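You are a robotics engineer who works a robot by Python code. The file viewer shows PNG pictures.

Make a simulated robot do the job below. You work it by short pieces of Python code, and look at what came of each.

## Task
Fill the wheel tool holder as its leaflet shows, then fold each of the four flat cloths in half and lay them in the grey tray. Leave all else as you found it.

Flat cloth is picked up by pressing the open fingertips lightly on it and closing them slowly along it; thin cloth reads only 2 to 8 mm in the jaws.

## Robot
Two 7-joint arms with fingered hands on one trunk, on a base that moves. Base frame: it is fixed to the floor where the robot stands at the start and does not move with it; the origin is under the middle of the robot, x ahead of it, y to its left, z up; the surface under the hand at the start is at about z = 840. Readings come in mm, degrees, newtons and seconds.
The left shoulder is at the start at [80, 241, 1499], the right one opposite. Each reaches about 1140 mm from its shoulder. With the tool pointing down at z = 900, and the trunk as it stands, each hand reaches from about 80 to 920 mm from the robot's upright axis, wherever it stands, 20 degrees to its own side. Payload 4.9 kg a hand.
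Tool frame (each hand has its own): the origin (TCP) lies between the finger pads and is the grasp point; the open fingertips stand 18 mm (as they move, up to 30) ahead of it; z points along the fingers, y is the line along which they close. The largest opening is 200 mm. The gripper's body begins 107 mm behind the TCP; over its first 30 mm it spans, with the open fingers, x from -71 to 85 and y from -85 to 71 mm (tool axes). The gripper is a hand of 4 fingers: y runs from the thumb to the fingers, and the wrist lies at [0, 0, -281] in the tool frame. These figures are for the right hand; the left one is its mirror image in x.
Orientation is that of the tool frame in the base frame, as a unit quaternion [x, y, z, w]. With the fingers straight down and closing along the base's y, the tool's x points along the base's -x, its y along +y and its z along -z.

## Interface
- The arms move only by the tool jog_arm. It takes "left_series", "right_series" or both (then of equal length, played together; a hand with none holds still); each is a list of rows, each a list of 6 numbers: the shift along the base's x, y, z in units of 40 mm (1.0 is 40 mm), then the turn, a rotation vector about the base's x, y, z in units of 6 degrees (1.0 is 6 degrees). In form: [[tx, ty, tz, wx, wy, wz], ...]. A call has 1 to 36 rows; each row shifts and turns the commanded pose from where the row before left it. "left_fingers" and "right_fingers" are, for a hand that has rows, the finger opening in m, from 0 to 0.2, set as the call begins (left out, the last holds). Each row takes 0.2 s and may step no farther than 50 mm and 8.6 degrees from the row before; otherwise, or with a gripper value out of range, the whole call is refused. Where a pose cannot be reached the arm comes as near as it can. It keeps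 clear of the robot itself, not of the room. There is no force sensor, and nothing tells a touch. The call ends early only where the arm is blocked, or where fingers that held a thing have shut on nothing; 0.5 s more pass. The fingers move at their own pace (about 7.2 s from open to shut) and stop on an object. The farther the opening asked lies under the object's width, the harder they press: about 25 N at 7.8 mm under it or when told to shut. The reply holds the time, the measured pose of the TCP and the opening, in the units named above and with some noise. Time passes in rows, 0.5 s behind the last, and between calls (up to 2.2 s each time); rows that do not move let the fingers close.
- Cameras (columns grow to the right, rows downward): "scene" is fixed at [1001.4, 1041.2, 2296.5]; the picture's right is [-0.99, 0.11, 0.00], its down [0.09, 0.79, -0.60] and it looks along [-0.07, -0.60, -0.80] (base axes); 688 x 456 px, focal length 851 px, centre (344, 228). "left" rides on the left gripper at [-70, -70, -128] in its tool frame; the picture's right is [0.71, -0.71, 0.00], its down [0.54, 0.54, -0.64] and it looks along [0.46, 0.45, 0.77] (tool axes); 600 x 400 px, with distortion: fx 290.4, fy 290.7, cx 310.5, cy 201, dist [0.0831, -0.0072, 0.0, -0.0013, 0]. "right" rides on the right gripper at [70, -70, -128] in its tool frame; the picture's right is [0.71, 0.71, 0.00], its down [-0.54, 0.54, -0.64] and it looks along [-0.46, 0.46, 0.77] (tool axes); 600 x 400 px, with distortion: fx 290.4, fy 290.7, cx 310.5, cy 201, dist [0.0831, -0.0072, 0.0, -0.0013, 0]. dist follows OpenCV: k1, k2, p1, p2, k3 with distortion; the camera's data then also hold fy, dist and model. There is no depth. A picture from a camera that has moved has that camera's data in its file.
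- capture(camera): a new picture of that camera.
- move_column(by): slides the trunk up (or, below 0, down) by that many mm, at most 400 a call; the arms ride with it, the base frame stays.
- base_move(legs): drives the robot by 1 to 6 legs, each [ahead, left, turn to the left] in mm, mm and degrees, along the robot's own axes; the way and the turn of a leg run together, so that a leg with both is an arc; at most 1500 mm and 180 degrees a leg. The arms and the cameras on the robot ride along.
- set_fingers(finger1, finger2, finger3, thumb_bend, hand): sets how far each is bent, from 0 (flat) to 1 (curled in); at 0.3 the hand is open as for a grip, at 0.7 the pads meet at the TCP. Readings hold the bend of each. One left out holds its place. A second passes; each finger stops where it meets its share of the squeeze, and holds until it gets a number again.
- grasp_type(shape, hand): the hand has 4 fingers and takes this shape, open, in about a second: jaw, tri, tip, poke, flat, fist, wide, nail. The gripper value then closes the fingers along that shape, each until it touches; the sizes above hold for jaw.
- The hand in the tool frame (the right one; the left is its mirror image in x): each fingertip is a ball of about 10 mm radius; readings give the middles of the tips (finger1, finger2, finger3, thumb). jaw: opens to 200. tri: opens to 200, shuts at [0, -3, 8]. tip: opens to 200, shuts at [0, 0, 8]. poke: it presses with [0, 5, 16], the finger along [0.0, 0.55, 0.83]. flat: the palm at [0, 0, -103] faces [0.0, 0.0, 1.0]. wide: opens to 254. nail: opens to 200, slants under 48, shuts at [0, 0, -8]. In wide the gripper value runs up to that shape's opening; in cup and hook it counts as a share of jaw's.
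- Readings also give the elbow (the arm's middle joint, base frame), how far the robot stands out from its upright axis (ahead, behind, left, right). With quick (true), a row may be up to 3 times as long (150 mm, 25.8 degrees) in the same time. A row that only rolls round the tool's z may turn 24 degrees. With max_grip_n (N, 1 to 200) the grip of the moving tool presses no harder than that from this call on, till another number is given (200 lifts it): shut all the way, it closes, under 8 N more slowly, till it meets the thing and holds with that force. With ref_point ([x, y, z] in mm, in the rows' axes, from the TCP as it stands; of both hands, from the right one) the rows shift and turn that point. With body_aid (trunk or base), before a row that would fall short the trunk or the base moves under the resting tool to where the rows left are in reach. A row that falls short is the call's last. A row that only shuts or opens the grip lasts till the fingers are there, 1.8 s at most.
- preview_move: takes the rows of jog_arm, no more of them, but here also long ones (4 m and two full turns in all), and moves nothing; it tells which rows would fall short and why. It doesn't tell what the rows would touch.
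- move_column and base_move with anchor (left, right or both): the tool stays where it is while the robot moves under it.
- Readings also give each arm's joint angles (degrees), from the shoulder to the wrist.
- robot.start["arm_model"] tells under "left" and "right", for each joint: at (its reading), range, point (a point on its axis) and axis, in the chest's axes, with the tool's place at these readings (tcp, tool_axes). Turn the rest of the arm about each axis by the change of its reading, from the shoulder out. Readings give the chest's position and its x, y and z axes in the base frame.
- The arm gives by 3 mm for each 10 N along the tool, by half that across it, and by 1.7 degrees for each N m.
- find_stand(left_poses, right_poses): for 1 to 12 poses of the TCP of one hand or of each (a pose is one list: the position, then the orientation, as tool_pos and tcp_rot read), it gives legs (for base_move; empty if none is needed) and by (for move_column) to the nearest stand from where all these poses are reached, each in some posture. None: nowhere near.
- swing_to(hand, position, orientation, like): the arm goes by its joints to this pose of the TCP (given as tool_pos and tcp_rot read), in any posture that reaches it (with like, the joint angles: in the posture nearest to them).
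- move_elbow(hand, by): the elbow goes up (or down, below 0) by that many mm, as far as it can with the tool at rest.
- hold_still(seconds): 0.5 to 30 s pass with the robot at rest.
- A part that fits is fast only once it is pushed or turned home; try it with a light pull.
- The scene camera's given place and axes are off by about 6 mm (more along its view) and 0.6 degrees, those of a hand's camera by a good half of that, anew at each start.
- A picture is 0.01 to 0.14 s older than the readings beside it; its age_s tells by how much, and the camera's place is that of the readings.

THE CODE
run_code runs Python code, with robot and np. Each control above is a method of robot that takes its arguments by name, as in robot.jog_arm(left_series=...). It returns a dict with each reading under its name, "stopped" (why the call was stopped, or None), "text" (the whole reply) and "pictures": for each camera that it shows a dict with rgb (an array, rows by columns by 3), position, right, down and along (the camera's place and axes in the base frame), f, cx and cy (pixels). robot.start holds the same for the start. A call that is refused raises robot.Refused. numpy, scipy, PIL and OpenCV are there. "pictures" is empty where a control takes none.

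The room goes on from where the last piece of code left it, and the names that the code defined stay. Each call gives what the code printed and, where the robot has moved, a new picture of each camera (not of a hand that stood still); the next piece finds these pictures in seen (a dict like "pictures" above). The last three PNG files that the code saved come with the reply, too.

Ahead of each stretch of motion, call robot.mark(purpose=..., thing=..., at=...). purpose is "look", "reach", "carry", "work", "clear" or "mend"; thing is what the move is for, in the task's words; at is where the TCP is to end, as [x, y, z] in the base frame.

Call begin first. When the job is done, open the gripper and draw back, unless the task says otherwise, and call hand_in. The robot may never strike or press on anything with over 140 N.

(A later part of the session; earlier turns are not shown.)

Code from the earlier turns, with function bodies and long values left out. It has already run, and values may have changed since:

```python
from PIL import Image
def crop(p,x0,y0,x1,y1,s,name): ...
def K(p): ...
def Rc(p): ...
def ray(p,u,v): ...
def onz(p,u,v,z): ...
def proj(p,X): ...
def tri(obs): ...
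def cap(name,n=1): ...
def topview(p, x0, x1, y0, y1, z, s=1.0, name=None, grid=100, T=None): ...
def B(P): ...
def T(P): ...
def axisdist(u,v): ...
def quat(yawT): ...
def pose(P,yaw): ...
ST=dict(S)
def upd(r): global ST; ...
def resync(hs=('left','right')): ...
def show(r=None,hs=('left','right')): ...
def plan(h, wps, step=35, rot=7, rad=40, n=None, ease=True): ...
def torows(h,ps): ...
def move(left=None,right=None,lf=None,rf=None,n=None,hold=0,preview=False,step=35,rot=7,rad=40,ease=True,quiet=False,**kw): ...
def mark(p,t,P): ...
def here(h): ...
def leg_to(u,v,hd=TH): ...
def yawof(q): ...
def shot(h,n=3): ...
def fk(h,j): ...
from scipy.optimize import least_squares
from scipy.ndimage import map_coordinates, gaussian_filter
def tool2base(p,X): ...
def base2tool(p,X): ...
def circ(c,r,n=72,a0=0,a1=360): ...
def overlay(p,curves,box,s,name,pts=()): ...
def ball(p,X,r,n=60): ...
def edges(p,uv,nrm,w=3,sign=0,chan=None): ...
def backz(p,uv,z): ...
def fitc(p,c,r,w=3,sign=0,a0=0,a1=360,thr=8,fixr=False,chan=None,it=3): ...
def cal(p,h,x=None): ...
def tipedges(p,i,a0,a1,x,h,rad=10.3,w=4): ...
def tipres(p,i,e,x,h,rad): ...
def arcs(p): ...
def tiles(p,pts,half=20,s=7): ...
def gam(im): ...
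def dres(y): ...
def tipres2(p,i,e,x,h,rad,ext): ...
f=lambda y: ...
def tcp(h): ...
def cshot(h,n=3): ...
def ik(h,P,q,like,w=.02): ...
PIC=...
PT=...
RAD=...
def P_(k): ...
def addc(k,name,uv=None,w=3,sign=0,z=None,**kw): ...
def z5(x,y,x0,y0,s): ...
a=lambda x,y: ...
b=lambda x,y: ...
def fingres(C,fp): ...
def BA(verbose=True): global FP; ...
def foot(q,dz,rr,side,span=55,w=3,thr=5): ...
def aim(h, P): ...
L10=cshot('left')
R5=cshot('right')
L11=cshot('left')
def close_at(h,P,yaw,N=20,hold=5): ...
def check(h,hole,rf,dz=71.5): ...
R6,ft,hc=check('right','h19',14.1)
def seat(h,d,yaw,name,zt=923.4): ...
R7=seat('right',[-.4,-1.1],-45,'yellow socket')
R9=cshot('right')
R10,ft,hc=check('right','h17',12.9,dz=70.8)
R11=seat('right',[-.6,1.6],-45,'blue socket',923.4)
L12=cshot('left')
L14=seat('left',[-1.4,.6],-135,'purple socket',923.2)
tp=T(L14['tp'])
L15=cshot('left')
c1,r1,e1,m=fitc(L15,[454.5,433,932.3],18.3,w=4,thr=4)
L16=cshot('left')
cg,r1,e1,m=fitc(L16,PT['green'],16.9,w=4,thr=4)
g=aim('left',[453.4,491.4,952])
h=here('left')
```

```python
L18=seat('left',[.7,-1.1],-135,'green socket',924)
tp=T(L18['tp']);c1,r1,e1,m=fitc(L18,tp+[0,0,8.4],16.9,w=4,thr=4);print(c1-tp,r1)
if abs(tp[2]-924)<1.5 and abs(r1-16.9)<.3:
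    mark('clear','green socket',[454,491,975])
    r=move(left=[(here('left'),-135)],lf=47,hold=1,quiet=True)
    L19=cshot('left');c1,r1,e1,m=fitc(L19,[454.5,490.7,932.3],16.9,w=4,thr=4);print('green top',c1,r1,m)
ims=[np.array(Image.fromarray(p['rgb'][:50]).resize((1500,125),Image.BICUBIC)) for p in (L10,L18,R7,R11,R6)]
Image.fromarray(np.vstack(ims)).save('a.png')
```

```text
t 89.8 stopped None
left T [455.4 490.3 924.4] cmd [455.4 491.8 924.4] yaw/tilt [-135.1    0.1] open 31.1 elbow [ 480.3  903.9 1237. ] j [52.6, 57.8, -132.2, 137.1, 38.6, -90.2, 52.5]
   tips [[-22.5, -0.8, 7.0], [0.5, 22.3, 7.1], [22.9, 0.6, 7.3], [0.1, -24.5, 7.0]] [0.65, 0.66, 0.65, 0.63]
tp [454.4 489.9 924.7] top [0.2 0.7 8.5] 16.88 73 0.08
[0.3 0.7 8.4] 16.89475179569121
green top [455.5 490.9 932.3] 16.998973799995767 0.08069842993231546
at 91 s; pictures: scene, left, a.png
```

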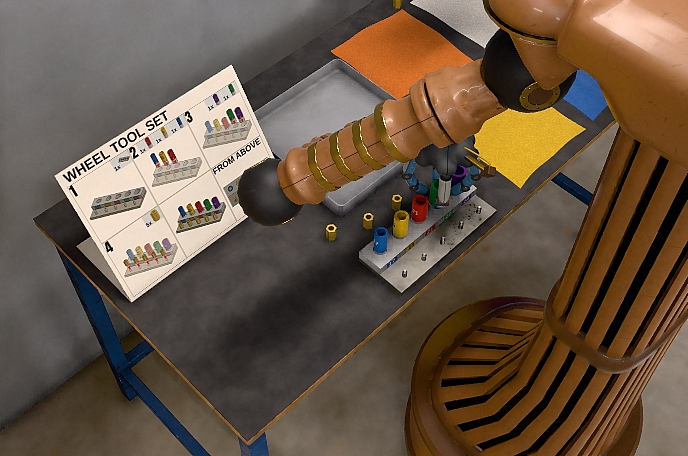

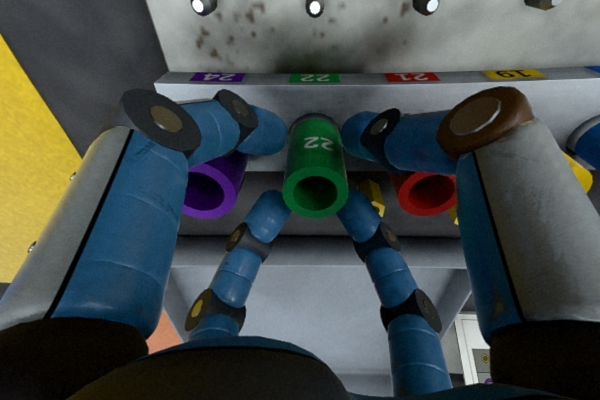

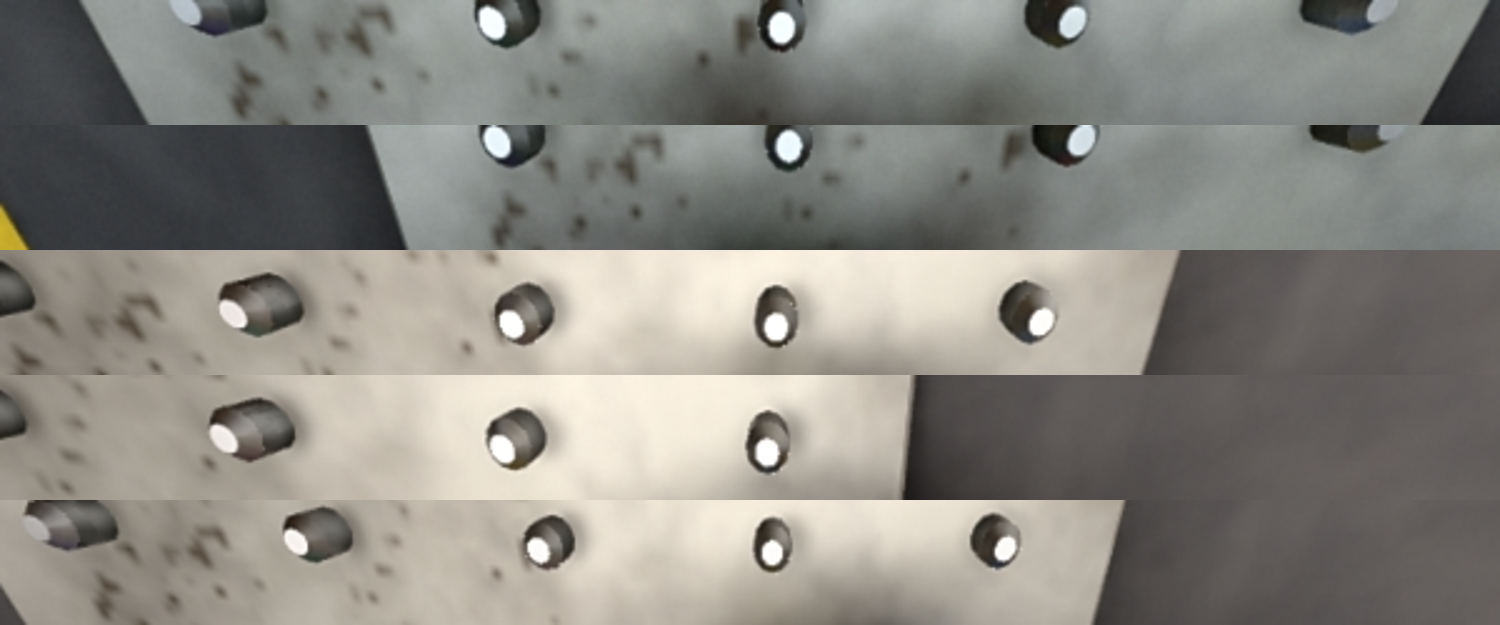

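```python
PIC.update({k:(v['raw'],v['h']) for k,v in dict(L10=L10,L18=L18,L14=L14,R7=R7,R11=R11,R6=R6,R5=R5,R9=R9,L11=L11,L12=L12,L16=L16,R10=R10).items()})
for p in ('p1','p2','p3','p4','p5'): RAD[p]=2.7
RAD['h24']=18.8
c=lambda x,y,row:(x/2.5-.5,(y-125*row)/2.5-.5)
for k,row,lst in (('L10',0,[('p4',492,22),('p3',782,27),('p2',1072,21)]),('L18',1,[('p5',497,142),('p4',789,145),('p3',1081,139)]),
   ('R7',2,[('p4',233,314),('p3',511,324),('p2',776,327),('p1',1041,322)]),('R11',3,[('p3',224,438),('p2',502,449),('p1',767,451)]),('R6',4,[('p4',296,541),('p3',539,550),('p2',772,552),('p1',1005,547)])):
    for n_,x,y in lst: addc(k,n_,c(x,y,row),w=2,sign=-1,z=870)
addc('L14','p5',(312,10),w=2,sign=-1);addc('L14','p4',(428,8),w=2,sign=-1)
addc('R7','h24',sign=1);addc('R6','h24',sign=1);addc('R10','h22',sign=1);addc('R11','h22',sign=1,a0=-180,a1=30);addc('R9','h22',sign=1);addc('R9','h24',sign=1,thr=4)
addc('R5','yellow',thr=4);addc('R5','blue');addc('R9','blue',thr=4);addc('L11','purple',thr=4);addc('L11','green');addc('L12','purple',thr=4);addc('L12','green');addc('L16','green',thr=4);addc('L16','n3',sign=1,w=2)
BA()
```

```text
L10 p4 [385.1 489.7 870. ] 2.6 90 0.05 [196.4   8.8]
L10 p3 [384.8 548.4 870. ] 2.63 90 0.04 [312.2  10.7]
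L10 p2 [384.5 607.  870. ] 2.52 90 0.03 [428.5   8.5]
L18 p5 [385.4 431.5 870. ] 2.54 72 0.02 [198.4   6.3]
L18 p4 [385.1 490.2 870. ] 2.59 90 0.04 [315.1   8.1]
L18 p3 [384.8 548.8 870. ] 2.54 68 0.03 [432.1   5.6]
R7 p4 [387.1 490.  870. ] 2.5 90 0.04 [92.8 25.2]
R7 p3 [386.7 548.4 870. ] 2.57 90 0.03 [204.2  29.3]
R7 p2 [386.3 606.8 870. ] 2.63 90 0.04 [310.   30.4]
R7 p1 [385.9 665.3 870. ] 2.53 90 0.04 [416.   28.4]
R11 p3 [386.7 547.8 870. ] 2.52 90 0.03 [89.  25.1]
R11 p2 [386.3 606.3 870. ] 2.56 90 0.06 [200.6  29.2]
R11 p1 [385.9 664.6 870. ] 2.61 90 0.05 [306.4  30.6]
R6 p4 [386.8 490.3 870. ] 2.53 90 0.04 [118.   16.4]
R6 p3 [386.4 548.5 870. ] 2.63 90 0.04 [215.   19.7]
R6 p2 [386.1 607.  870. ] 2.6 90 0.05 [308.4  20.8]
R6 p1 [385.6 665.3 870. ] 2.51 90 0.03 [401.6  19.1]
L14 p5 [385.2 432.3 870. ] 2.62 90 0.04 [311.5  10.7]
L14 p4 [384.9 491.  870. ] 2.53 90 0.03 [428.5   8.5]
R7 h24 [456.5 434.4 875.4] 18.76 90 0.05 [ 53.3 144.5]
R6 h24 [456.3 434.6 875.4] 18.77 90 0.07 [ 78.4 125.7]
R10 h22 [456.1 492.4 875.4] 17.4 82 0.08 [ 78.8 126.3]
R11 h22 [456.1 492.5 875.4] 17.44 82 0.06 [ 50.5 144.4]
R9 h22 [455.9 490.9 875.4] 17.51 73 0.06 [448.7  37.8]
R9 h24 [456.2 433.2 875.4] 18.87 73 0.07 [333.6  40.6]
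R5 yellow [511.9 349.4 919.7] 14.72 84 0.05 [309.3 197.5]
R5 blue [522.3 419.6 919.7] 13.54 88 0.06 [294.9 274.6]
R9 blue [523.2 420.1 919.7] 13.51 78 0.07 [307.9 197.3]
L11 purple [670.1 806.6 919.7] 18.22 69 0.11 [313.5 127.9]
L11 green [617.7 716.3 919.6] 16.85 82 0.04 [153.8  37.7]
L12 purple [670.  806.9 919.7] 18.14 74 0.09 [315.7 194.4]
L12 green [617.7 716.6 919.6] 16.83 70 0.04 [75.8 83.2]
L16 green [617.5 716.2 919.6] 16.83 80 0.05 [313.7 192.6]
L16 n3 [564.4 696.1 869.7] 6.02 90 0.02 [275.5  51.1]
left [-1.64, 2.69, 6.03, -0.17, -0.02, -0.23]
right [1.35, 1.75, -7.71, 0.22, -0.13, 0.1]
scene [0.86, 0.61, 9.08, -0.21, 0.37, -0.36]
[10.83, -1.77, 10.2, 10.91, 58.7, 0.84, -10.64, -0.07, 73.64, 0.56, -49.01, -0.17]
blue [522.6 419.8 919.9]
green [617.7 716.1 919.8]
h17 [454.  664.8 875.4]
h19 [454.3 606.8 875.4]
h21 [454.6 548.9 875.4]
h22 [454.9 490.9 875.4]
h24 [455.2 433.  875.5]
n1 [524.3 539.7 869.7]
n2 [531.5 619.2 869.7]
n3 [564.6 696.1 869.7]
n5 [958.9 699.2 869.7]
p1 [384.1 664.5 872.4]
p2 [384.4 606.4 872.4]
p3 [384.7 548.4 872.4]
p4 [385.  490.4 872.4]
p5 [385.3 432.3 872.4]
purple [670.2 806.6 919.9]
red [1000.4  775.4  919.9]
yellow [512.1 349.1 919.9]
rms 0.05885398722244435 []
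at 91 s; pictures: none, as the robot has not moved
```

```python
def hexpts(c,af,phi,n=7):
    P=[];N=[]
    for k in range(6):
        a=np.radians(phi+60*k);nn=np.array([np.cos(a),np.sin(a),0]);tt=np.array([-nn[1],nn[0],0])
        for t in np.linspace(-.7,.7,n): P.append(np.array(c)+nn*af/2+tt*t*af/2*np.tan(np.pi/6));N.append(nn)
    return np.array(P),np.array(N)
def fithex(q,c,af=19.):
    c=np.array(c,float);im=gaussian_filter(q['rgb'].astype(float)@[.5,.5,0],.5)
    def sc_(phi):
        P,N=hexpts(c,af,phi);a=proj(q,B(P-N*.7));b=proj(q,B(P+N*.7))
        return (map_coordinates(im,a[:,::-1].T,order=1)-map_coordinates(im,b[:,::-1].T,order=1)).sum()
    phi=max(np.arange(0,60,1.),key=sc_)
    for it in range(2):
        P,N=hexpts(c,af,phi);uv=proj(q,B(P));n=proj(q,B(P+N*.2))-uv;n/=np.linalg.norm(n,axis=1)[:,None]
        e,g=edges(q,uv,n,2,-1,[1,1,0]);k=np.repeat(np.arange(6),7)[g>5];X=backz(q,e[g>5],c[2])[:,:2]
        s=least_squares(lambda x:((X-x[:2])*np.c_[np.cos(np.radians(x[3]+60*k)),np.sin(np.radians(x[3]+60*k))]).sum(1)-x[2]/2,[c[0],c[1],af,phi],loss='cauchy',f_scale=.3)
        c[:2]=s.x[:2];af,phi=s.x[2:]
    return c,round(af,2),round(phi%60,1),len(X),round(float(np.median(np.abs(s.fun))),2)
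for k,n_ in (('R1','n1'),('R3','n1'),('R5','n1'),('R1','n2'),('R3','n2'),('L10','n2'),('R1','n3'),('L16','n3'),('L1','n5'),('L3','n5')): print(k,n_,fithex(P_(k),PT[n_]))
topview(P_('L1'),560,980,300,720,875,2.5,'a.png',T=B,grid=50);
print(T(tri([(P_('R3'),*a(215,105)),(P_('R1'),351,62)])[0]))
```

```text
R1 n1 (array([524.4, 539.1, 869.7]), np.float64(19.67), np.float64(29.2), 42, 0.1)
R3 n1 (array([524.5, 539.6, 869.7]), np.float64(19.57), np.float64(28.3), 42, 0.13)
R5 n1 (array([524.3, 539.6, 869.7]), np.float64(19.7), np.float64(28.4), 42, 0.12)
R1 n2 (array([531.6, 618.8, 869.7]), np.float64(19.9), np.float64(30.7), 42, 0.13)
R3 n2 (array([531.7, 618.8, 869.7]), np.float64(19.81), np.float64(30.9), 42, 0.17)
L10 n2 (array([531. , 619.2, 869.7]), np.float64(19.31), np.float64(30.6), 42, 0.1)
R1 n3 (array([564.7, 695.3, 869.7]), np.float64(19.75), np.float64(25.0), 42, 0.23)
L16 n3 (array([564.4, 696.1, 869.7]), np.float64(19.36), np.float64(23.9), 42, 0.03)
L1 n5 (array([958.8, 699.1, 869.7]), np.float64(19.84), np.float64(29.5), 42, 0.07)
L3 n5 (array([958.7, 699.2, 869.7]), np.float64(19.49), np.float64(29.3), 42, 0.04)
[584.3 344.7 841.9]
at 91 s; pictures: a.png
```

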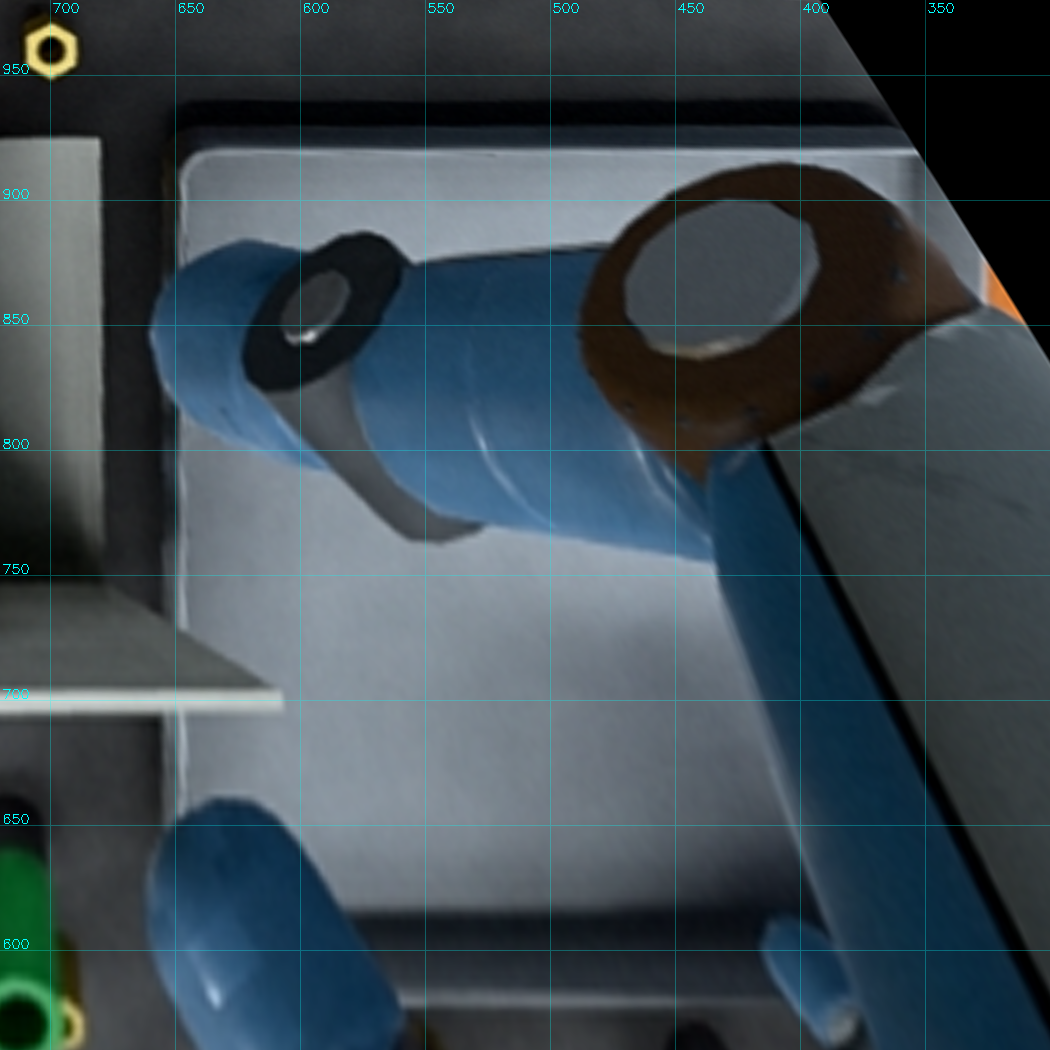

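```python
h=here('left')
mark('clear','green socket',[560,490,1000])
r=move(left=[([h[0],h[1],978],-135),([560,490,1000],-115)],rad=22,step=30,quiet=True)
mark('reach','nuts',[560,490,1000])
r=upd(robot.grasp_type(shape='tip',hand='left'))
r=upd(robot.grasp_type(shape='tip',hand='right'));show(r)
R14=cshot('right');L20=cshot('left')
print(r['text'][:1500])
```

```text
t 95.1 stopped None
left T [559.8 489.  998.9] cmd [ 560.  490. 1000.] yaw/tilt [-115.3    0.2] open 199.6 elbow [ 492.6  896.9 1242. ] j [51.6, 57.0, -111.4, 133.7, 52.0, -99.0, 60.6]
   tips [[-145.1, 0.2, -12.2], [-0.5, 109.7, 8.8], [142.8, 0.0, -10.2], [-0.3, -109.6, 8.3]] [0.0, 0.3, 0.0, 0.3]
right T [ 799.5  127.7 1060.5] cmd [ 800.  130. 1060.] yaw/tilt [-44.9   0.2] open 190.4 elbow [ 511.5 -173.7 1375. ] j [54.3, 74.6, -97.2, 105.6, 73.0, -87.3, 7.2]
   tips [[135.1, -0.3, -5.7], [-0.5, 108.7, 9.0], [-141.3, 0.5, -10.3], [0.2, -108.3, 8.6]] [0.12, 0.31, 0.0, 0.32]
time_s: 95.1
left_tool_pos: [730.0, -140.1, 998.9]
left_tcp_rot: [0.994, 0.111, 0.001, -0.001]
left_opening: 199.6
left_shape: tip
left_bend: [0.0, 0.3, 0.0, 0.3]
left_fingertips: [[-145.1, 0.2, -12.2], [-0.5, 109.7, 8.8], [142.8, 0.0, -10.2], [-0.3, -109.6, 8.3]]
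left_joint angles: [51.6, 57.0, -111.4, 133.7, 52.0, -99.0, 60.6]
left_elbow: [1010.0, 164.0, 1242.0]
right_tool_pos: [592.9, -551.4, 1060.5]
right_tcp_rot: [0.748, 0.663, -0.001, -0.001]
right_opening: 190.4
right_shape: tip
right_bend: [0.12, 0.31, 0.0, 0.32]
right_fingertips: [[135.1, -0.3, -5.7], [-0.5, 108.7, 9.0], [-141.3, 0.5, -10.3], [0.2, -108.3, 8.6]]
right_joint angles: [54.3, 74.6, -97.2, 105.6, 73.0, -87.3, 7.2]
right_elbow: [178.0, -510.0, 1375.0]
trunk travel left (down, up): [-517.0, 323.0]
robot x, y, heading: [402.8, 125.3, -52.3]
stands out: [770.0, 300.0, 580.0, 650.0]
chest position: [407.4, 118.9, 1498.5]
chest axes: [[0.6104, -0.7921, -0.0041], [0.7921, 0.6104, 0.0005], [0.0021, -0.0036, 1.0]]
at 95 s; pictures: scene, right, left
```

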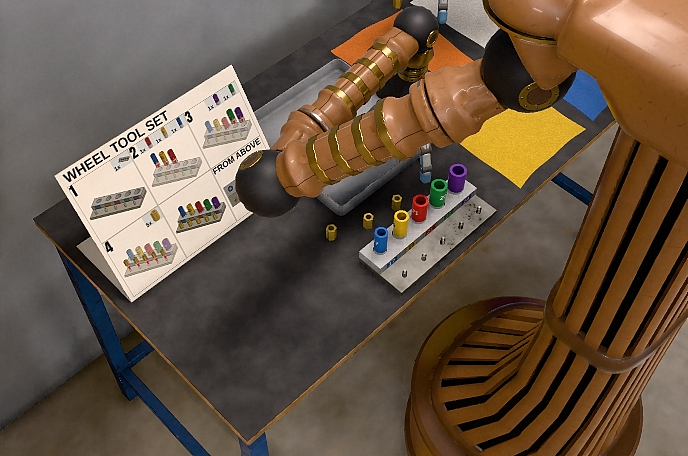

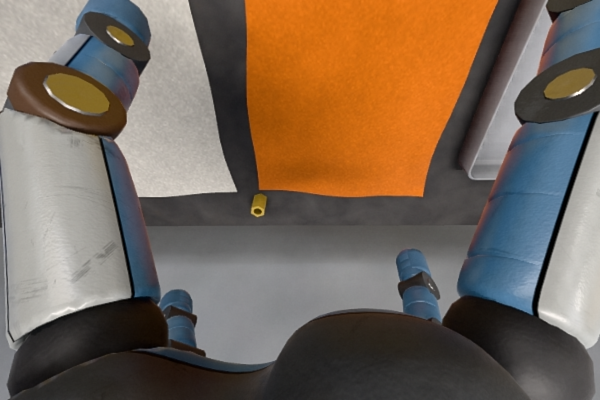

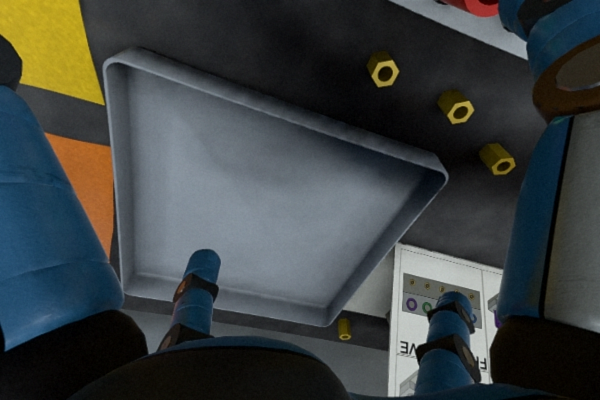

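```python
RAD['n4']=6
c4=T(onz(R14,258.3,211.3,869.7));print(c4);print(fithex(R14,c4))
PT['n4']=fithex(R14,c4)[0]
for n_ in('n1','n2','n3'): print(n_,fithex(L20,PT[n_]))
for z in (875,880,885):
    print(z,[T(onz(L20,*uv,z)) for uv in ((280,121),(118,250),(390,252),(270,318))],T(onz(P_('R1'),250,297,z)),T(onz(P_('R1'),334,180,z)),T(onz(P_('L1'),480,61,z)),T(onz(P_('L1'),420,230,z)))
topview(L20,540,1000,280,740,880,2.2,'a.png',T=B,grid=50);
move(left=[([800,510,1000],-75),([1000,600,990],-60),([995,699,960],-60),([959,699,915],-60),([959,699,871],-60)],preview=True)
move(right=[([985,49,960],-60),([985,49,871],-60)],preview=True)
```

```text
[988.3  50.2 869.7]
(array([987.8,  48.6, 869.7]), np.float64(19.44), np.float64(18.8), 42, 0.07)
n1 (array([523.7, 539.3, 869.7]), np.float64(19.42), np.float64(29.0), 42, 0.06)
n2 (array([530.8, 618.9, 869.7]), np.float64(19.42), np.float64(31.1), 42, 0.06)
n3 (array([563.9, 695.9, 869.7]), np.float64(19.51), np.float64(24.5), 42, 0.14)
875 [array([590.1, 468.8, 875. ]), array([828. , 327.5, 875. ]), array([716. , 654.4, 875. ]), array([931.9, 550.8, 875. ])] [669.9 656.5 875. ] [584.6 442.1 875. ] [918.7 505.4 875. ] [579.2 505.6 875. ]
880 [array([587.7, 468.5, 880. ]), array([820.8, 330.1, 880. ]), array([711.1, 650.4, 880. ]), array([922.7, 548.9, 880. ])] [669.  648.4 880. ] [585.5 438.6 880. ] [920.1 508.  880. ] [584.4 508.2 880. ]
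885 [array([585.3, 468.2, 885. ]), array([813.7, 332.6, 885. ]), array([706.2, 646.4, 885. ]), array([913.4, 547. , 885. ])] [668.1 640.2 885. ] [586.4 435.1 885. ] [921.4 510.6 885. ] [589.5 510.9 885. ]
22 every row is in reach
left fingertips at the last pose, as now bent (base frame): [[1086.0, -460.0, 883.0], [1242.0, -367.0, 862.0], [1193.0, -194.0, 880.0], [1038.0, -285.0, 862.0]]
11 every row is in reach
right fingertips at the last pose, as now bent (base frame): [[696.0, -618.0, 879.0], [745.0, -786.0, 864.0], [591.0, -878.0, 883.0], [542.0, -704.0, 863.0]]
at 95 s; pictures: scene, a.png
```

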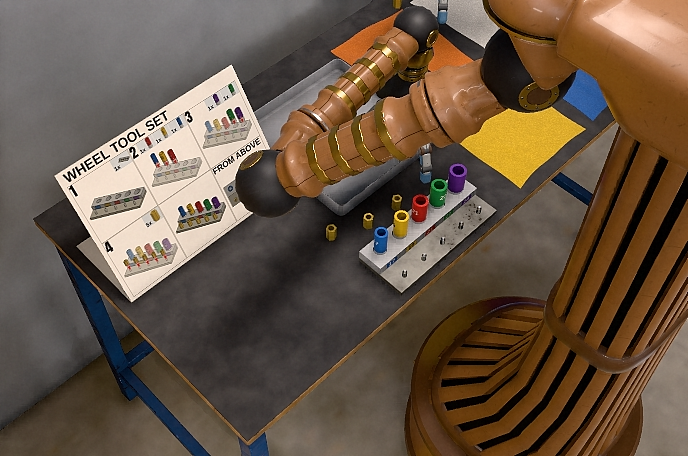

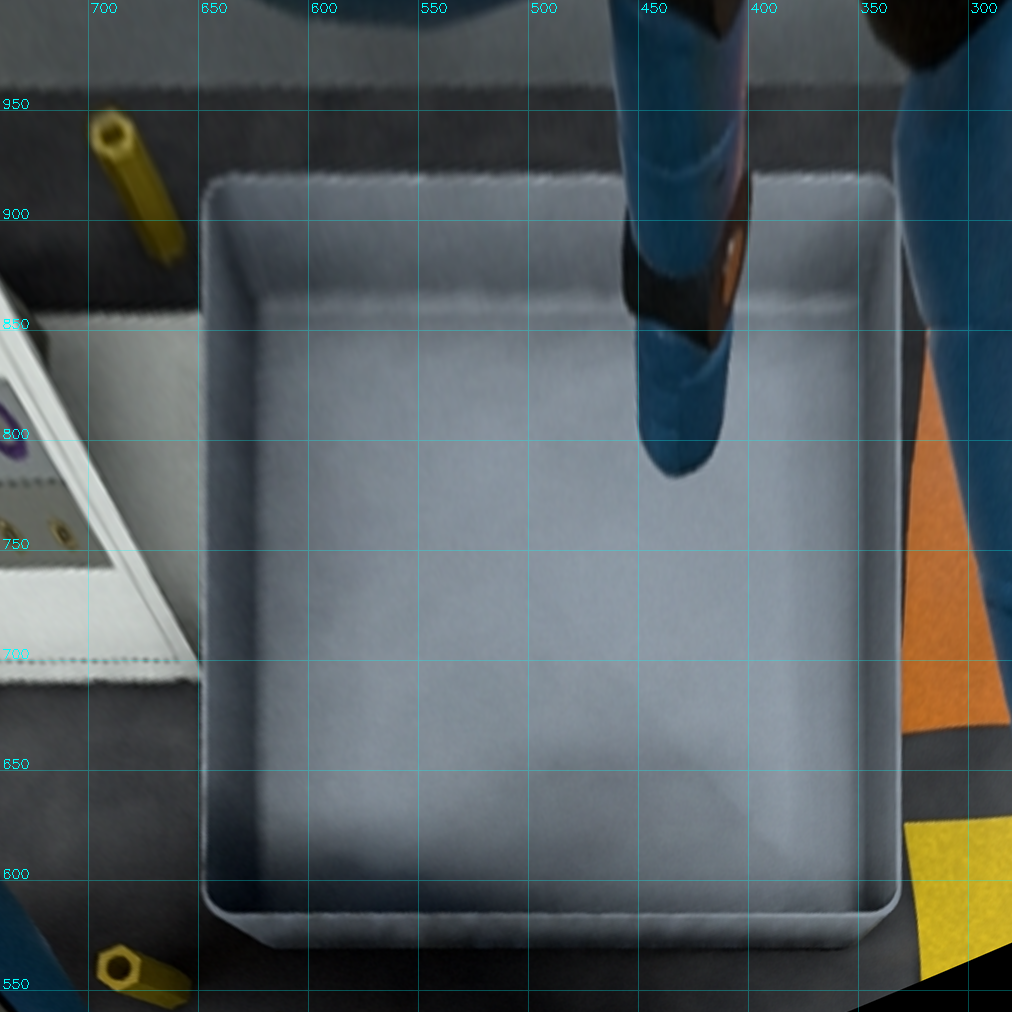

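```python
gl=aim('left',[990,699,960]);gr=aim('right',[987.8,48.6,915])
mark('reach','nuts',gl)
r=move(left=[([950,495,1000],-62),([1015,600,995],-60.6),([1005,699,985],-60.6),(gl,-60.6)],right=[(gr+[0,0,60],-71),(gr,-71)],lf=34,rf=34,rad=50,step=28)
R15=cshot('right');L21=cshot('left')
print(fithex(R15,PT['n4']),T(R15['tp']));print(fithex(L21,PT['n5']),T(L21['tp']))
def clear_leaflet(j):
    p,M,pts=fk('left',j);E,W=T(pts[3]),T(pts[5]);s=np.linspace(0,1,100)[:,None];X=E+(W-E)*s
    return np.min(np.sqrt((X[:,0]-880)**2+(X[:,2]-1103)**2+np.maximum(0,677-X[:,1])**2))
j1,e=ik('left',[959,699,869.5],quat(-60.6),ST['left_joint angles']);print(j1,e,clear_leaflet(j1),T(fk('left',j1)[2][3]))
```

```text
t 101.3 stopped None
left T [990.8 699.5 960. ] cmd [991.4 700.4 961. ] yaw/tilt [-60.6   0.1] open 35.2 elbow [ 591.1  819.9 1303. ] j [33.4, 62.7, -77.4, 56.8, 60.4, -84.7, 51.6]
   tips [[-144.4, -0.7, -11.3], [0.1, 26.3, 7.1], [145.5, 0.1, -12.5], [-0.1, -26.8, 7.4]] [0.0, 0.63, 0.0, 0.63]
right T [988.   51.3 916.2] cmd [988.2  50.9 914.6] yaw/tilt [-71.1   0.1] open 34.7 elbow [ 596.1  -39.4 1326. ] j [33.1, 67.3, -92.0, 49.8, 73.4, -73.8, 0.1]
   tips [[145.0, -0.1, -12.3], [-0.1, 25.9, 7.5], [-140.3, -0.1, -8.4], [0.0, -26.9, 8.4]] [0.0, 0.64, 0.0, 0.63]
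(array([987.4,  48.8, 869.7]), np.float64(19.27), np.float64(19.4), 42, 0.09) [988.1  51.4 916.1]
(array([959.5, 700. , 869.7]), np.float64(19.4), np.float64(29.3), 42, 0.06) [989.6 699.  960.2]
[ 33.1  56.8 -80.   52.8  57.5 -77.6  50.1] 0.0007033794001927163 67.23652749218691 [ 574.   807.  1260.9]
at 101 s; pictures: scene, right, left
```

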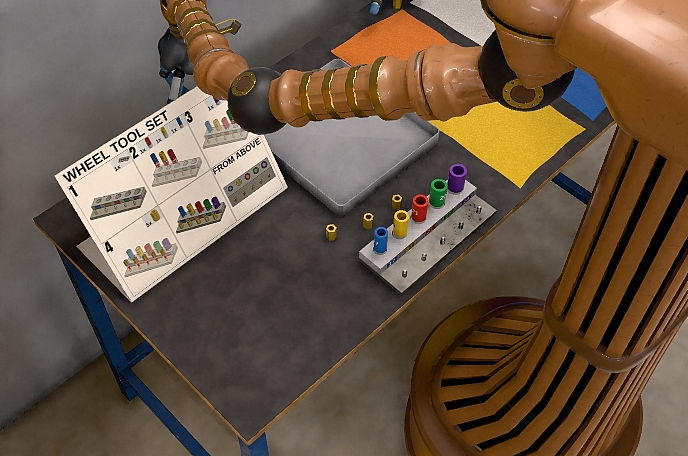

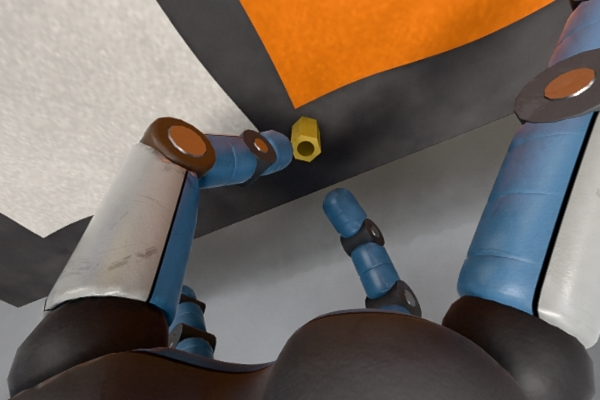

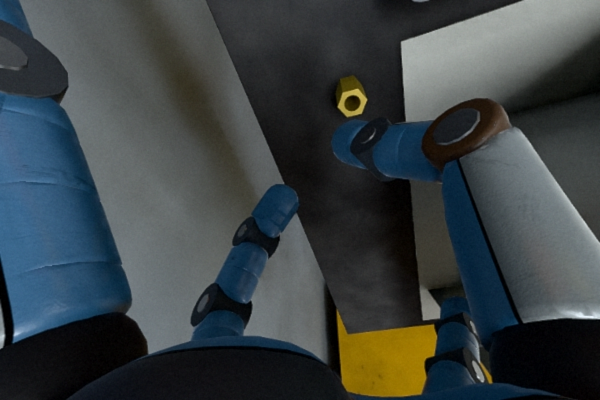

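```python
gl=aim('left',[959.3,699.7,869.5]);gr=aim('right',[987.4,48.8,869.5])
mark('reach','nuts',gl)
r=move(left=[(gl+[14,0,60],-60.6),(gl+[0,0,28],-60.6),(gl,-60.6)],right=[(gr+[0,0,25],-70.6),(gr,-70.6)],rad=12,step=13,hold=1)
R16=cshot('right');L22=cshot('left')
a1=fithex(R16,PT['n4']);a2=fithex(L22,PT['n5'])
print(a1,T(R16['tp']));print(a2,T(L22['tp']));print(clear_leaflet(ST['left_joint angles']))
Image.fromarray(gam(np.hstack([overlay(L22,[],(240,110,400,240),4.5,None),overlay(R16,[],(230,110,390,240),4.5,None)]))).save('a.png')
```

```text
t 104.3 stopped None
left T [959.8 699.6 869.5] cmd [961.1 701.1 870.2] yaw/tilt [-60.6   0.1] open 35.2 elbow [ 567.7  812.8 1259. ] j [34.4, 56.6, -80.0, 54.9, 56.9, -78.4, 50.8]
   tips [[-144.4, -0.7, -11.3], [0.1, 26.3, 7.1], [145.5, 0.1, -12.5], [-0.1, -26.8, 7.4]] [0.0, 0.63, 0.0, 0.63]
right T [988.   48.1 869. ] cmd [987.5  48.2 868. ] yaw/tilt [-70.6   0.1] open 34.7 elbow [ 599.7  -10.4 1304. ] j [29.4, 64.2, -90.7, 41.1, 72.9, -70.2, -4.9]
   tips [[145.0, -0.1, -12.3], [-0.1, 25.9, 7.5], [-140.3, -0.1, -8.4], [0.0, -26.9, 8.4]] [0.0, 0.64, 0.0, 0.63]
(array([987.6,  48.8, 869.7]), np.float64(19.4), np.float64(19.6), 33, 0.07) [988.1  48.3 869. ]
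(array([959.5, 700.2, 869.7]), np.float64(19.37), np.float64(28.7), 41, 0.03) [958.6 699.  869.7]
68.91580785832458
at 104 s; pictures: scene, right, left, a.png
```

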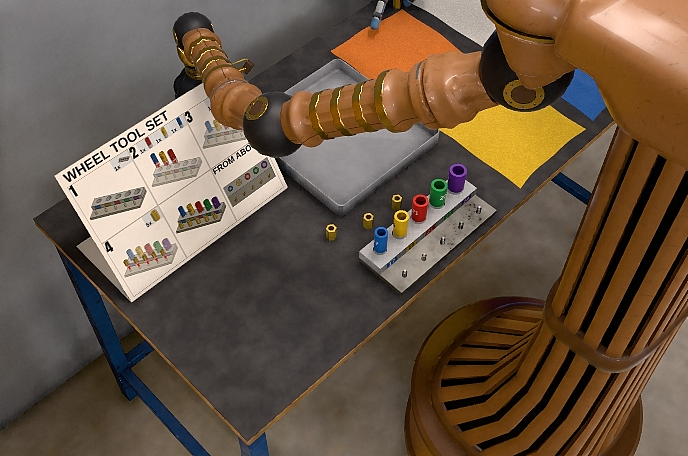

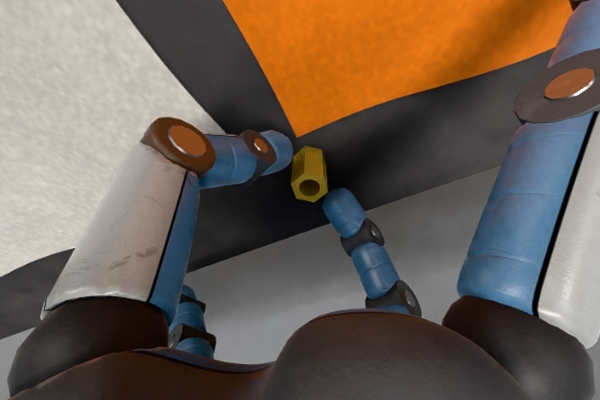

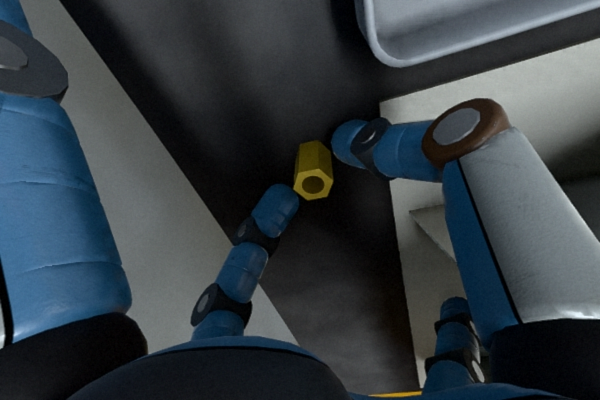

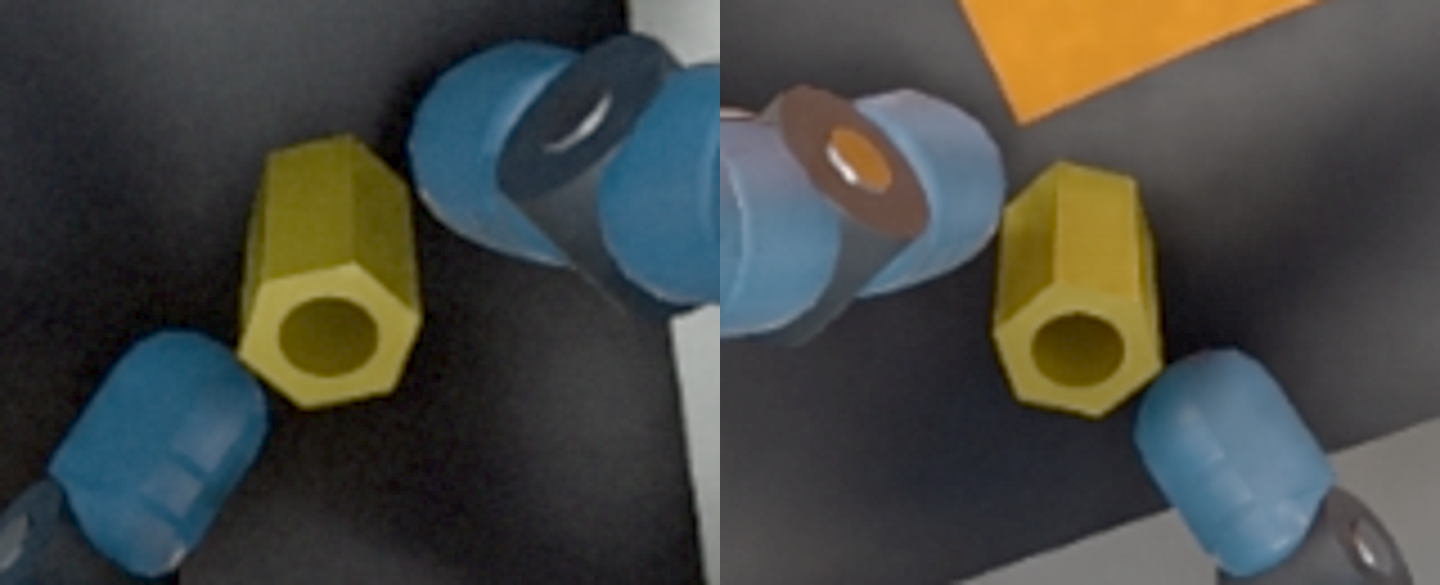

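```python
mark('reach','nuts',[959.5,700.2,869.5])
r=move(left=[(here('left')+[.9,1.2,0],-60.6)],right=[(here('right')+[-.5,.5,.3],-70.6)],lf=0,rf=0,hold=5,max_grip_n=12)
R17=cshot('right');L23=cshot('left')
print(fithex(R17,PT['n4']),T(R17['tp']));print(fithex(L23,PT['n5']),T(L23['tp']))
Image.fromarray(gam(np.hstack([overlay(L23,[],(240,110,400,240),4.5,None),overlay(R17,[],(230,110,390,240),4.5,None)]))).save('a.png')
```

```text
t 106.0 stopped None
left T [960.8 701.  869.7] cmd [962.  702.3 870.2] yaw/tilt [-60.6   0.1] open 19.6 elbow [ 568.5  812.1 1260. ] j [34.2, 56.7, -79.9, 54.6, 57.0, -78.3, 50.5]
   tips [[-129.0, -0.2, -0.1], [-0.2, 18.7, 6.5], [131.4, -0.1, -1.8], [0.7, -17.3, 6.9]] [0.17, 0.67, 0.16, 0.66]
right T [986.9  48.9 869.2] cmd [987.   48.7 868.3] yaw/tilt [-70.6   0.1] open 19.8 elbow [ 598.5  -12.  1304. ] j [29.7, 64.2, -90.8, 41.7, 72.7, -70.3, -4.6]
   tips [[127.1, 0.3, 0.3], [0.0, 18.6, 7.0], [-128.6, 0.2, 0.1], [0.7, -17.1, 7.4]] [0.17, 0.67, 0.17, 0.66]
(array([988.6,  49.3, 869.7]), np.float64(19.47), np.float64(17.6), 33, 0.06) [986.9  49.1 869.2]
(array([959.8, 699. , 869.7]), np.float64(19.46), np.float64(29.0), 19, 0.04) [959.6 700.5 869.9]
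at 106 s; pictures: scene, right, left, a.png
```

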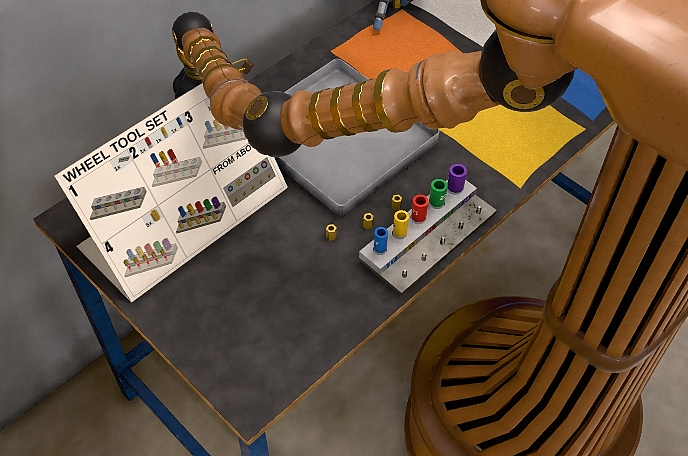

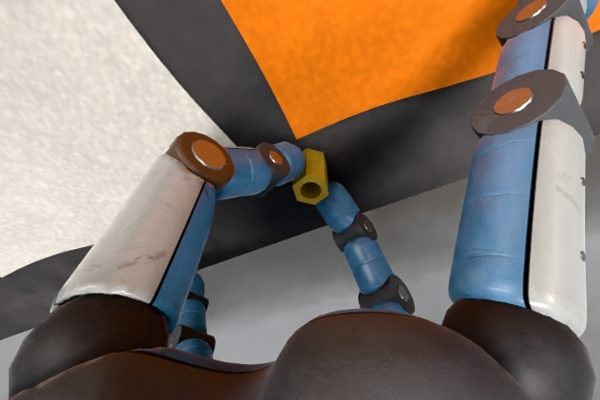

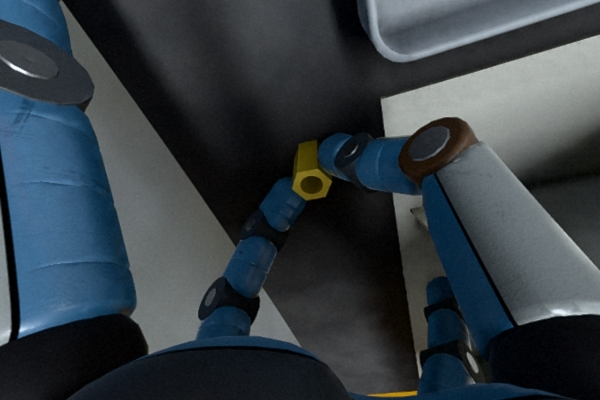

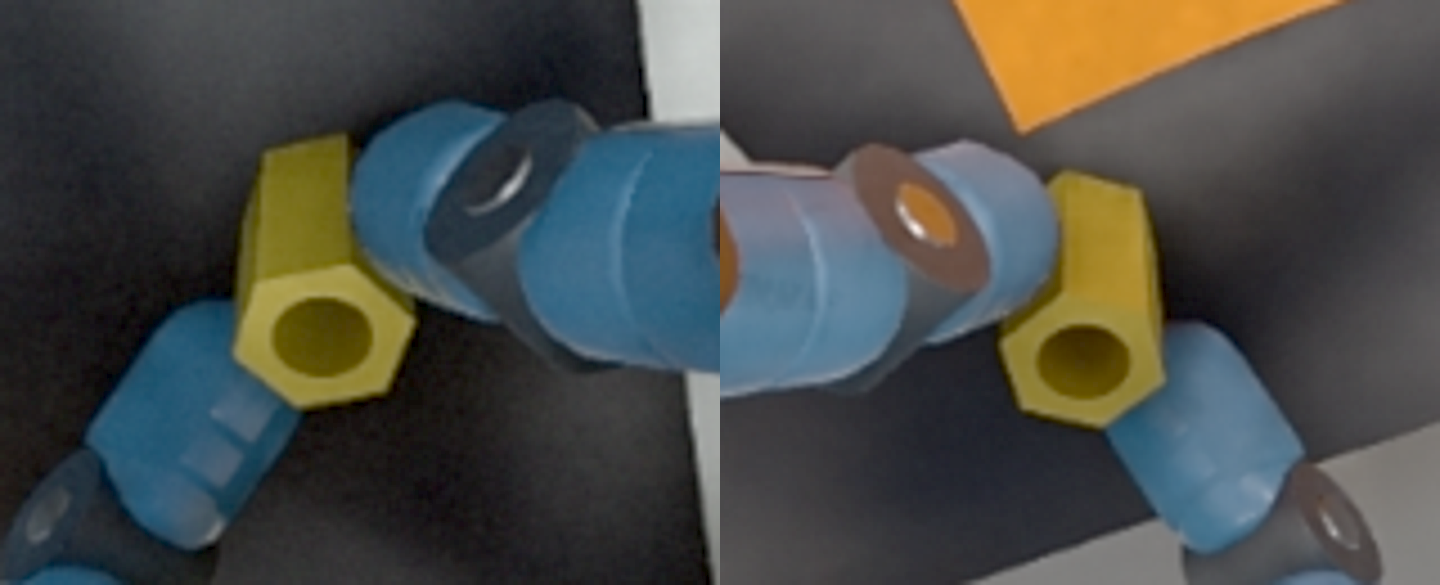

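```python
hl,hr=here('left'),here('right')
pl=[(hl+[0,0,35],-60.6),([1005,699,950],-60.6),([1015,600,995],-60.6),([950,495,1000],-62),([700,510,1000],-95),([560,610,990],-150)]
pr=[(hr+[0,0,70],-70.6),([800,150,990],-55),([560,330,990],-25)]
move(left=pl,right=pr,preview=True,rad=40,step=32,rot=8)
mark('carry','nuts',[560,610,990])
r=move(left=pl,right=pr,rad=40,step=32,rot=8)
R18=cshot('right');L24=cshot('left')
```

```text
28 every row is in reach
left fingertips at the last pose, as now bent (base frame): [[704.0, -17.0, 989.0], [817.0, -83.0, 982.0], [945.0, -114.0, 991.0], [830.0, -49.0, 982.0]]
right fingertips at the last pose, as now bent (base frame): [[577.0, -115.0, 991.0], [623.0, -234.0, 985.0], [633.0, -364.0, 992.0], [588.0, -242.0, 985.0]]
t 112.7 stopped None
left T [558.8 608.6 988.9] cmd [560. 610. 990.] yaw/tilt [-149.8    0.3] open 19.6 elbow [ 431.6  999.1 1326. ] j [66.6, 70.0, -120.1, 136.7, 54.6, -85.9, 17.5]
   tips [[-118.0, -0.4, 6.0], [-0.2, 18.7, 6.5], [115.9, 0.0, 6.1], [0.7, -17.3, 6.9]] [0.24, 0.67, 0.26, 0.66]
right T [560.  330.7 992. ] cmd [560. 330. 990.] yaw/tilt [-25.4   0.2] open 19.6 elbow [ 550.4  -84.9 1293. ] j [41.7, 64.8, -113.2, 131.0, 56.1, -90.5, 29.4]
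   tips [[125.0, 0.2, 3.8], [0.3, 19.0, 7.6], [-115.6, -0.3, 5.8], [0.7, -17.1, 7.4]] [0.19, 0.67, 0.26, 0.66]
at 113 s; pictures: scene, right, left
```

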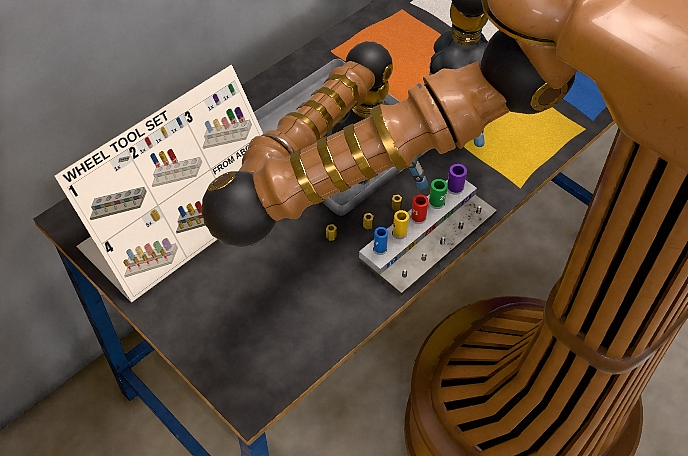

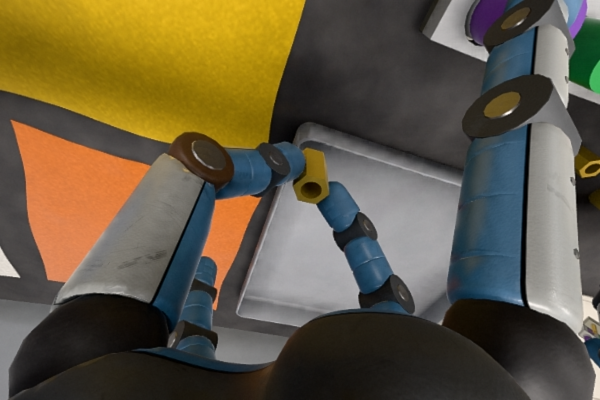

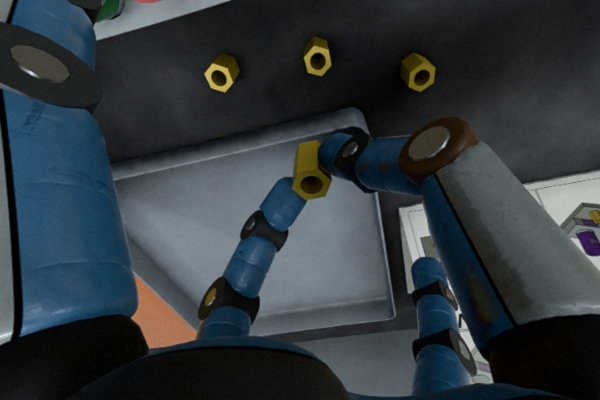

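```python
lg=leg_to(140,190);print(lg)
mark('carry','nuts',[560,610,990])
r=upd(robot.base_move(legs=[lg],anchor='both'));resync();show(r);print(T(ST['robot x, y, heading'][:2]+[0]),ST['robot x, y, heading'],ST['chest position'])
R19=cshot('right');L25=cshot('left')
for n_ in('n1','n2','n3'): print(n_,fithex(L24,PT[n_])[0],fithex(L25,PT[n_])[0])
print(here('left')-tcp('left'),here('right')-tcp('right'))
```

```text
[-8.715154898571862, -204.5768653450078, 0.29999999999999716]
t 117.5 stopped None
left T [558.5 608.3 989. ] cmd [558.5 608.3 989. ] yaw/tilt [-149.9    0.3] open 19.3 elbow [ 275.   870.1 1425. ] j [87.8, 83.4, -121.9, 130.1, 63.1, -71.0, -11.0]
   tips [[-115.2, 0.7, 6.1], [-0.2, 18.7, 6.5], [115.9, 0.0, 6.1], [0.7, -17.3, 6.9]] [0.26, 0.67, 0.26, 0.66]
right T [559.8 329.3 991.3] cmd [559.8 329.3 991.3] yaw/tilt [-25.1   0. ] open 18.6 elbow [ 604.   -86.1 1266. ] j [11.1, 59.4, -98.3, 111.6, 58.5, -94.0, 36.6]
   tips [[125.0, 0.2, 3.8], [0.0, 19.0, 7.0], [-115.6, -0.3, 5.8], [0.0, -17.2, 8.3]] [0.19, 0.67, 0.26, 0.67]
[140.  193.3   0. ] [238.5, 8.7, -52.0] [242.2, 3.5, 1498.2]
n1 [523.9 539.1 869.7] [524.  539.3 869.7]
n2 [531.1 618.9 869.7] [531.1 619.  869.7]
n3 [564.3 695.9 869.7] [564.3 696.1 869.7]
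[ 1.1  0.3 -0.4] [ 0.1 -0.1  0. ]
at 117 s; pictures: scene
```

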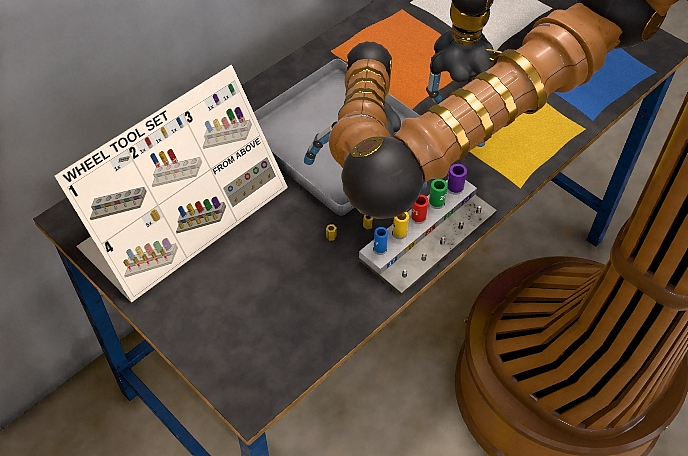

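```python
gl=aim('left',[384.1,664.5,908]);gr=aim('right',[385.3,432.3,908])
pl=[([gl[0],gl[1],985],-158),(gl,-158)];pr=[([gr[0],gr[1],985],-22),(gr,-22)]
move(left=pl,right=pr,preview=True,rad=25,step=25)
mark('carry','nuts',gl)
r=move(left=pl,right=pr,rad=25,step=25,max_grip_n=22,hold=1)
R20=cshot('right');L26=cshot('left')
Image.fromarray(gam(np.hstack([overlay(L26,[],(260,100,370,220),6.5,None),overlay(R20,[],(255,100,365,220),6.5,None)]))).save('a.png')
```

```text
14 every row is in reach
left fingertips at the last pose, as now bent (base frame): [[660.0, 163.0, 902.0], [751.0, 89.0, 901.0], [861.0, 47.0, 902.0], [769.0, 120.0, 901.0]]
right fingertips at the last pose, as now bent (base frame): [[543.0, 81.0, 904.0], [596.0, -33.0, 901.0], [609.0, -150.0, 902.0], [561.0, -43.0, 900.0]]
t 121.4 stopped None
left T [385.7 664.1 908.4] cmd [385.2 664.8 907.6] yaw/tilt [-157.9    0.2] open 19.1 elbow [ 143.9  871.2 1458. ] j [103.1, 89.2, -145.5, 133.6, 44.1, -53.9, -21.2]
   tips [[-115.9, -0.3, 6.6], [0.4, 18.2, 7.4], [115.9, 0.0, 6.1], [0.7, -17.3, 6.9]] [0.26, 0.67, 0.26, 0.67]
right T [385.7 431.4 908.1] cmd [385.4 432.2 908. ] yaw/tilt [-22.2   0.2] open 18.6 elbow [ 549.8   47.6 1208. ] j [-10.1, 50.6, -100.7, 104.7, 49.1, -91.1, 50.2]
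   tips [[121.7, 0.2, 4.7], [1.4, 16.7, 7.0], [-115.1, 0.0, 6.5], [-0.4, -15.8, 7.5]] [0.2, 0.68, 0.26, 0.67]
at 121 s; pictures: scene, right, left, a.png
```

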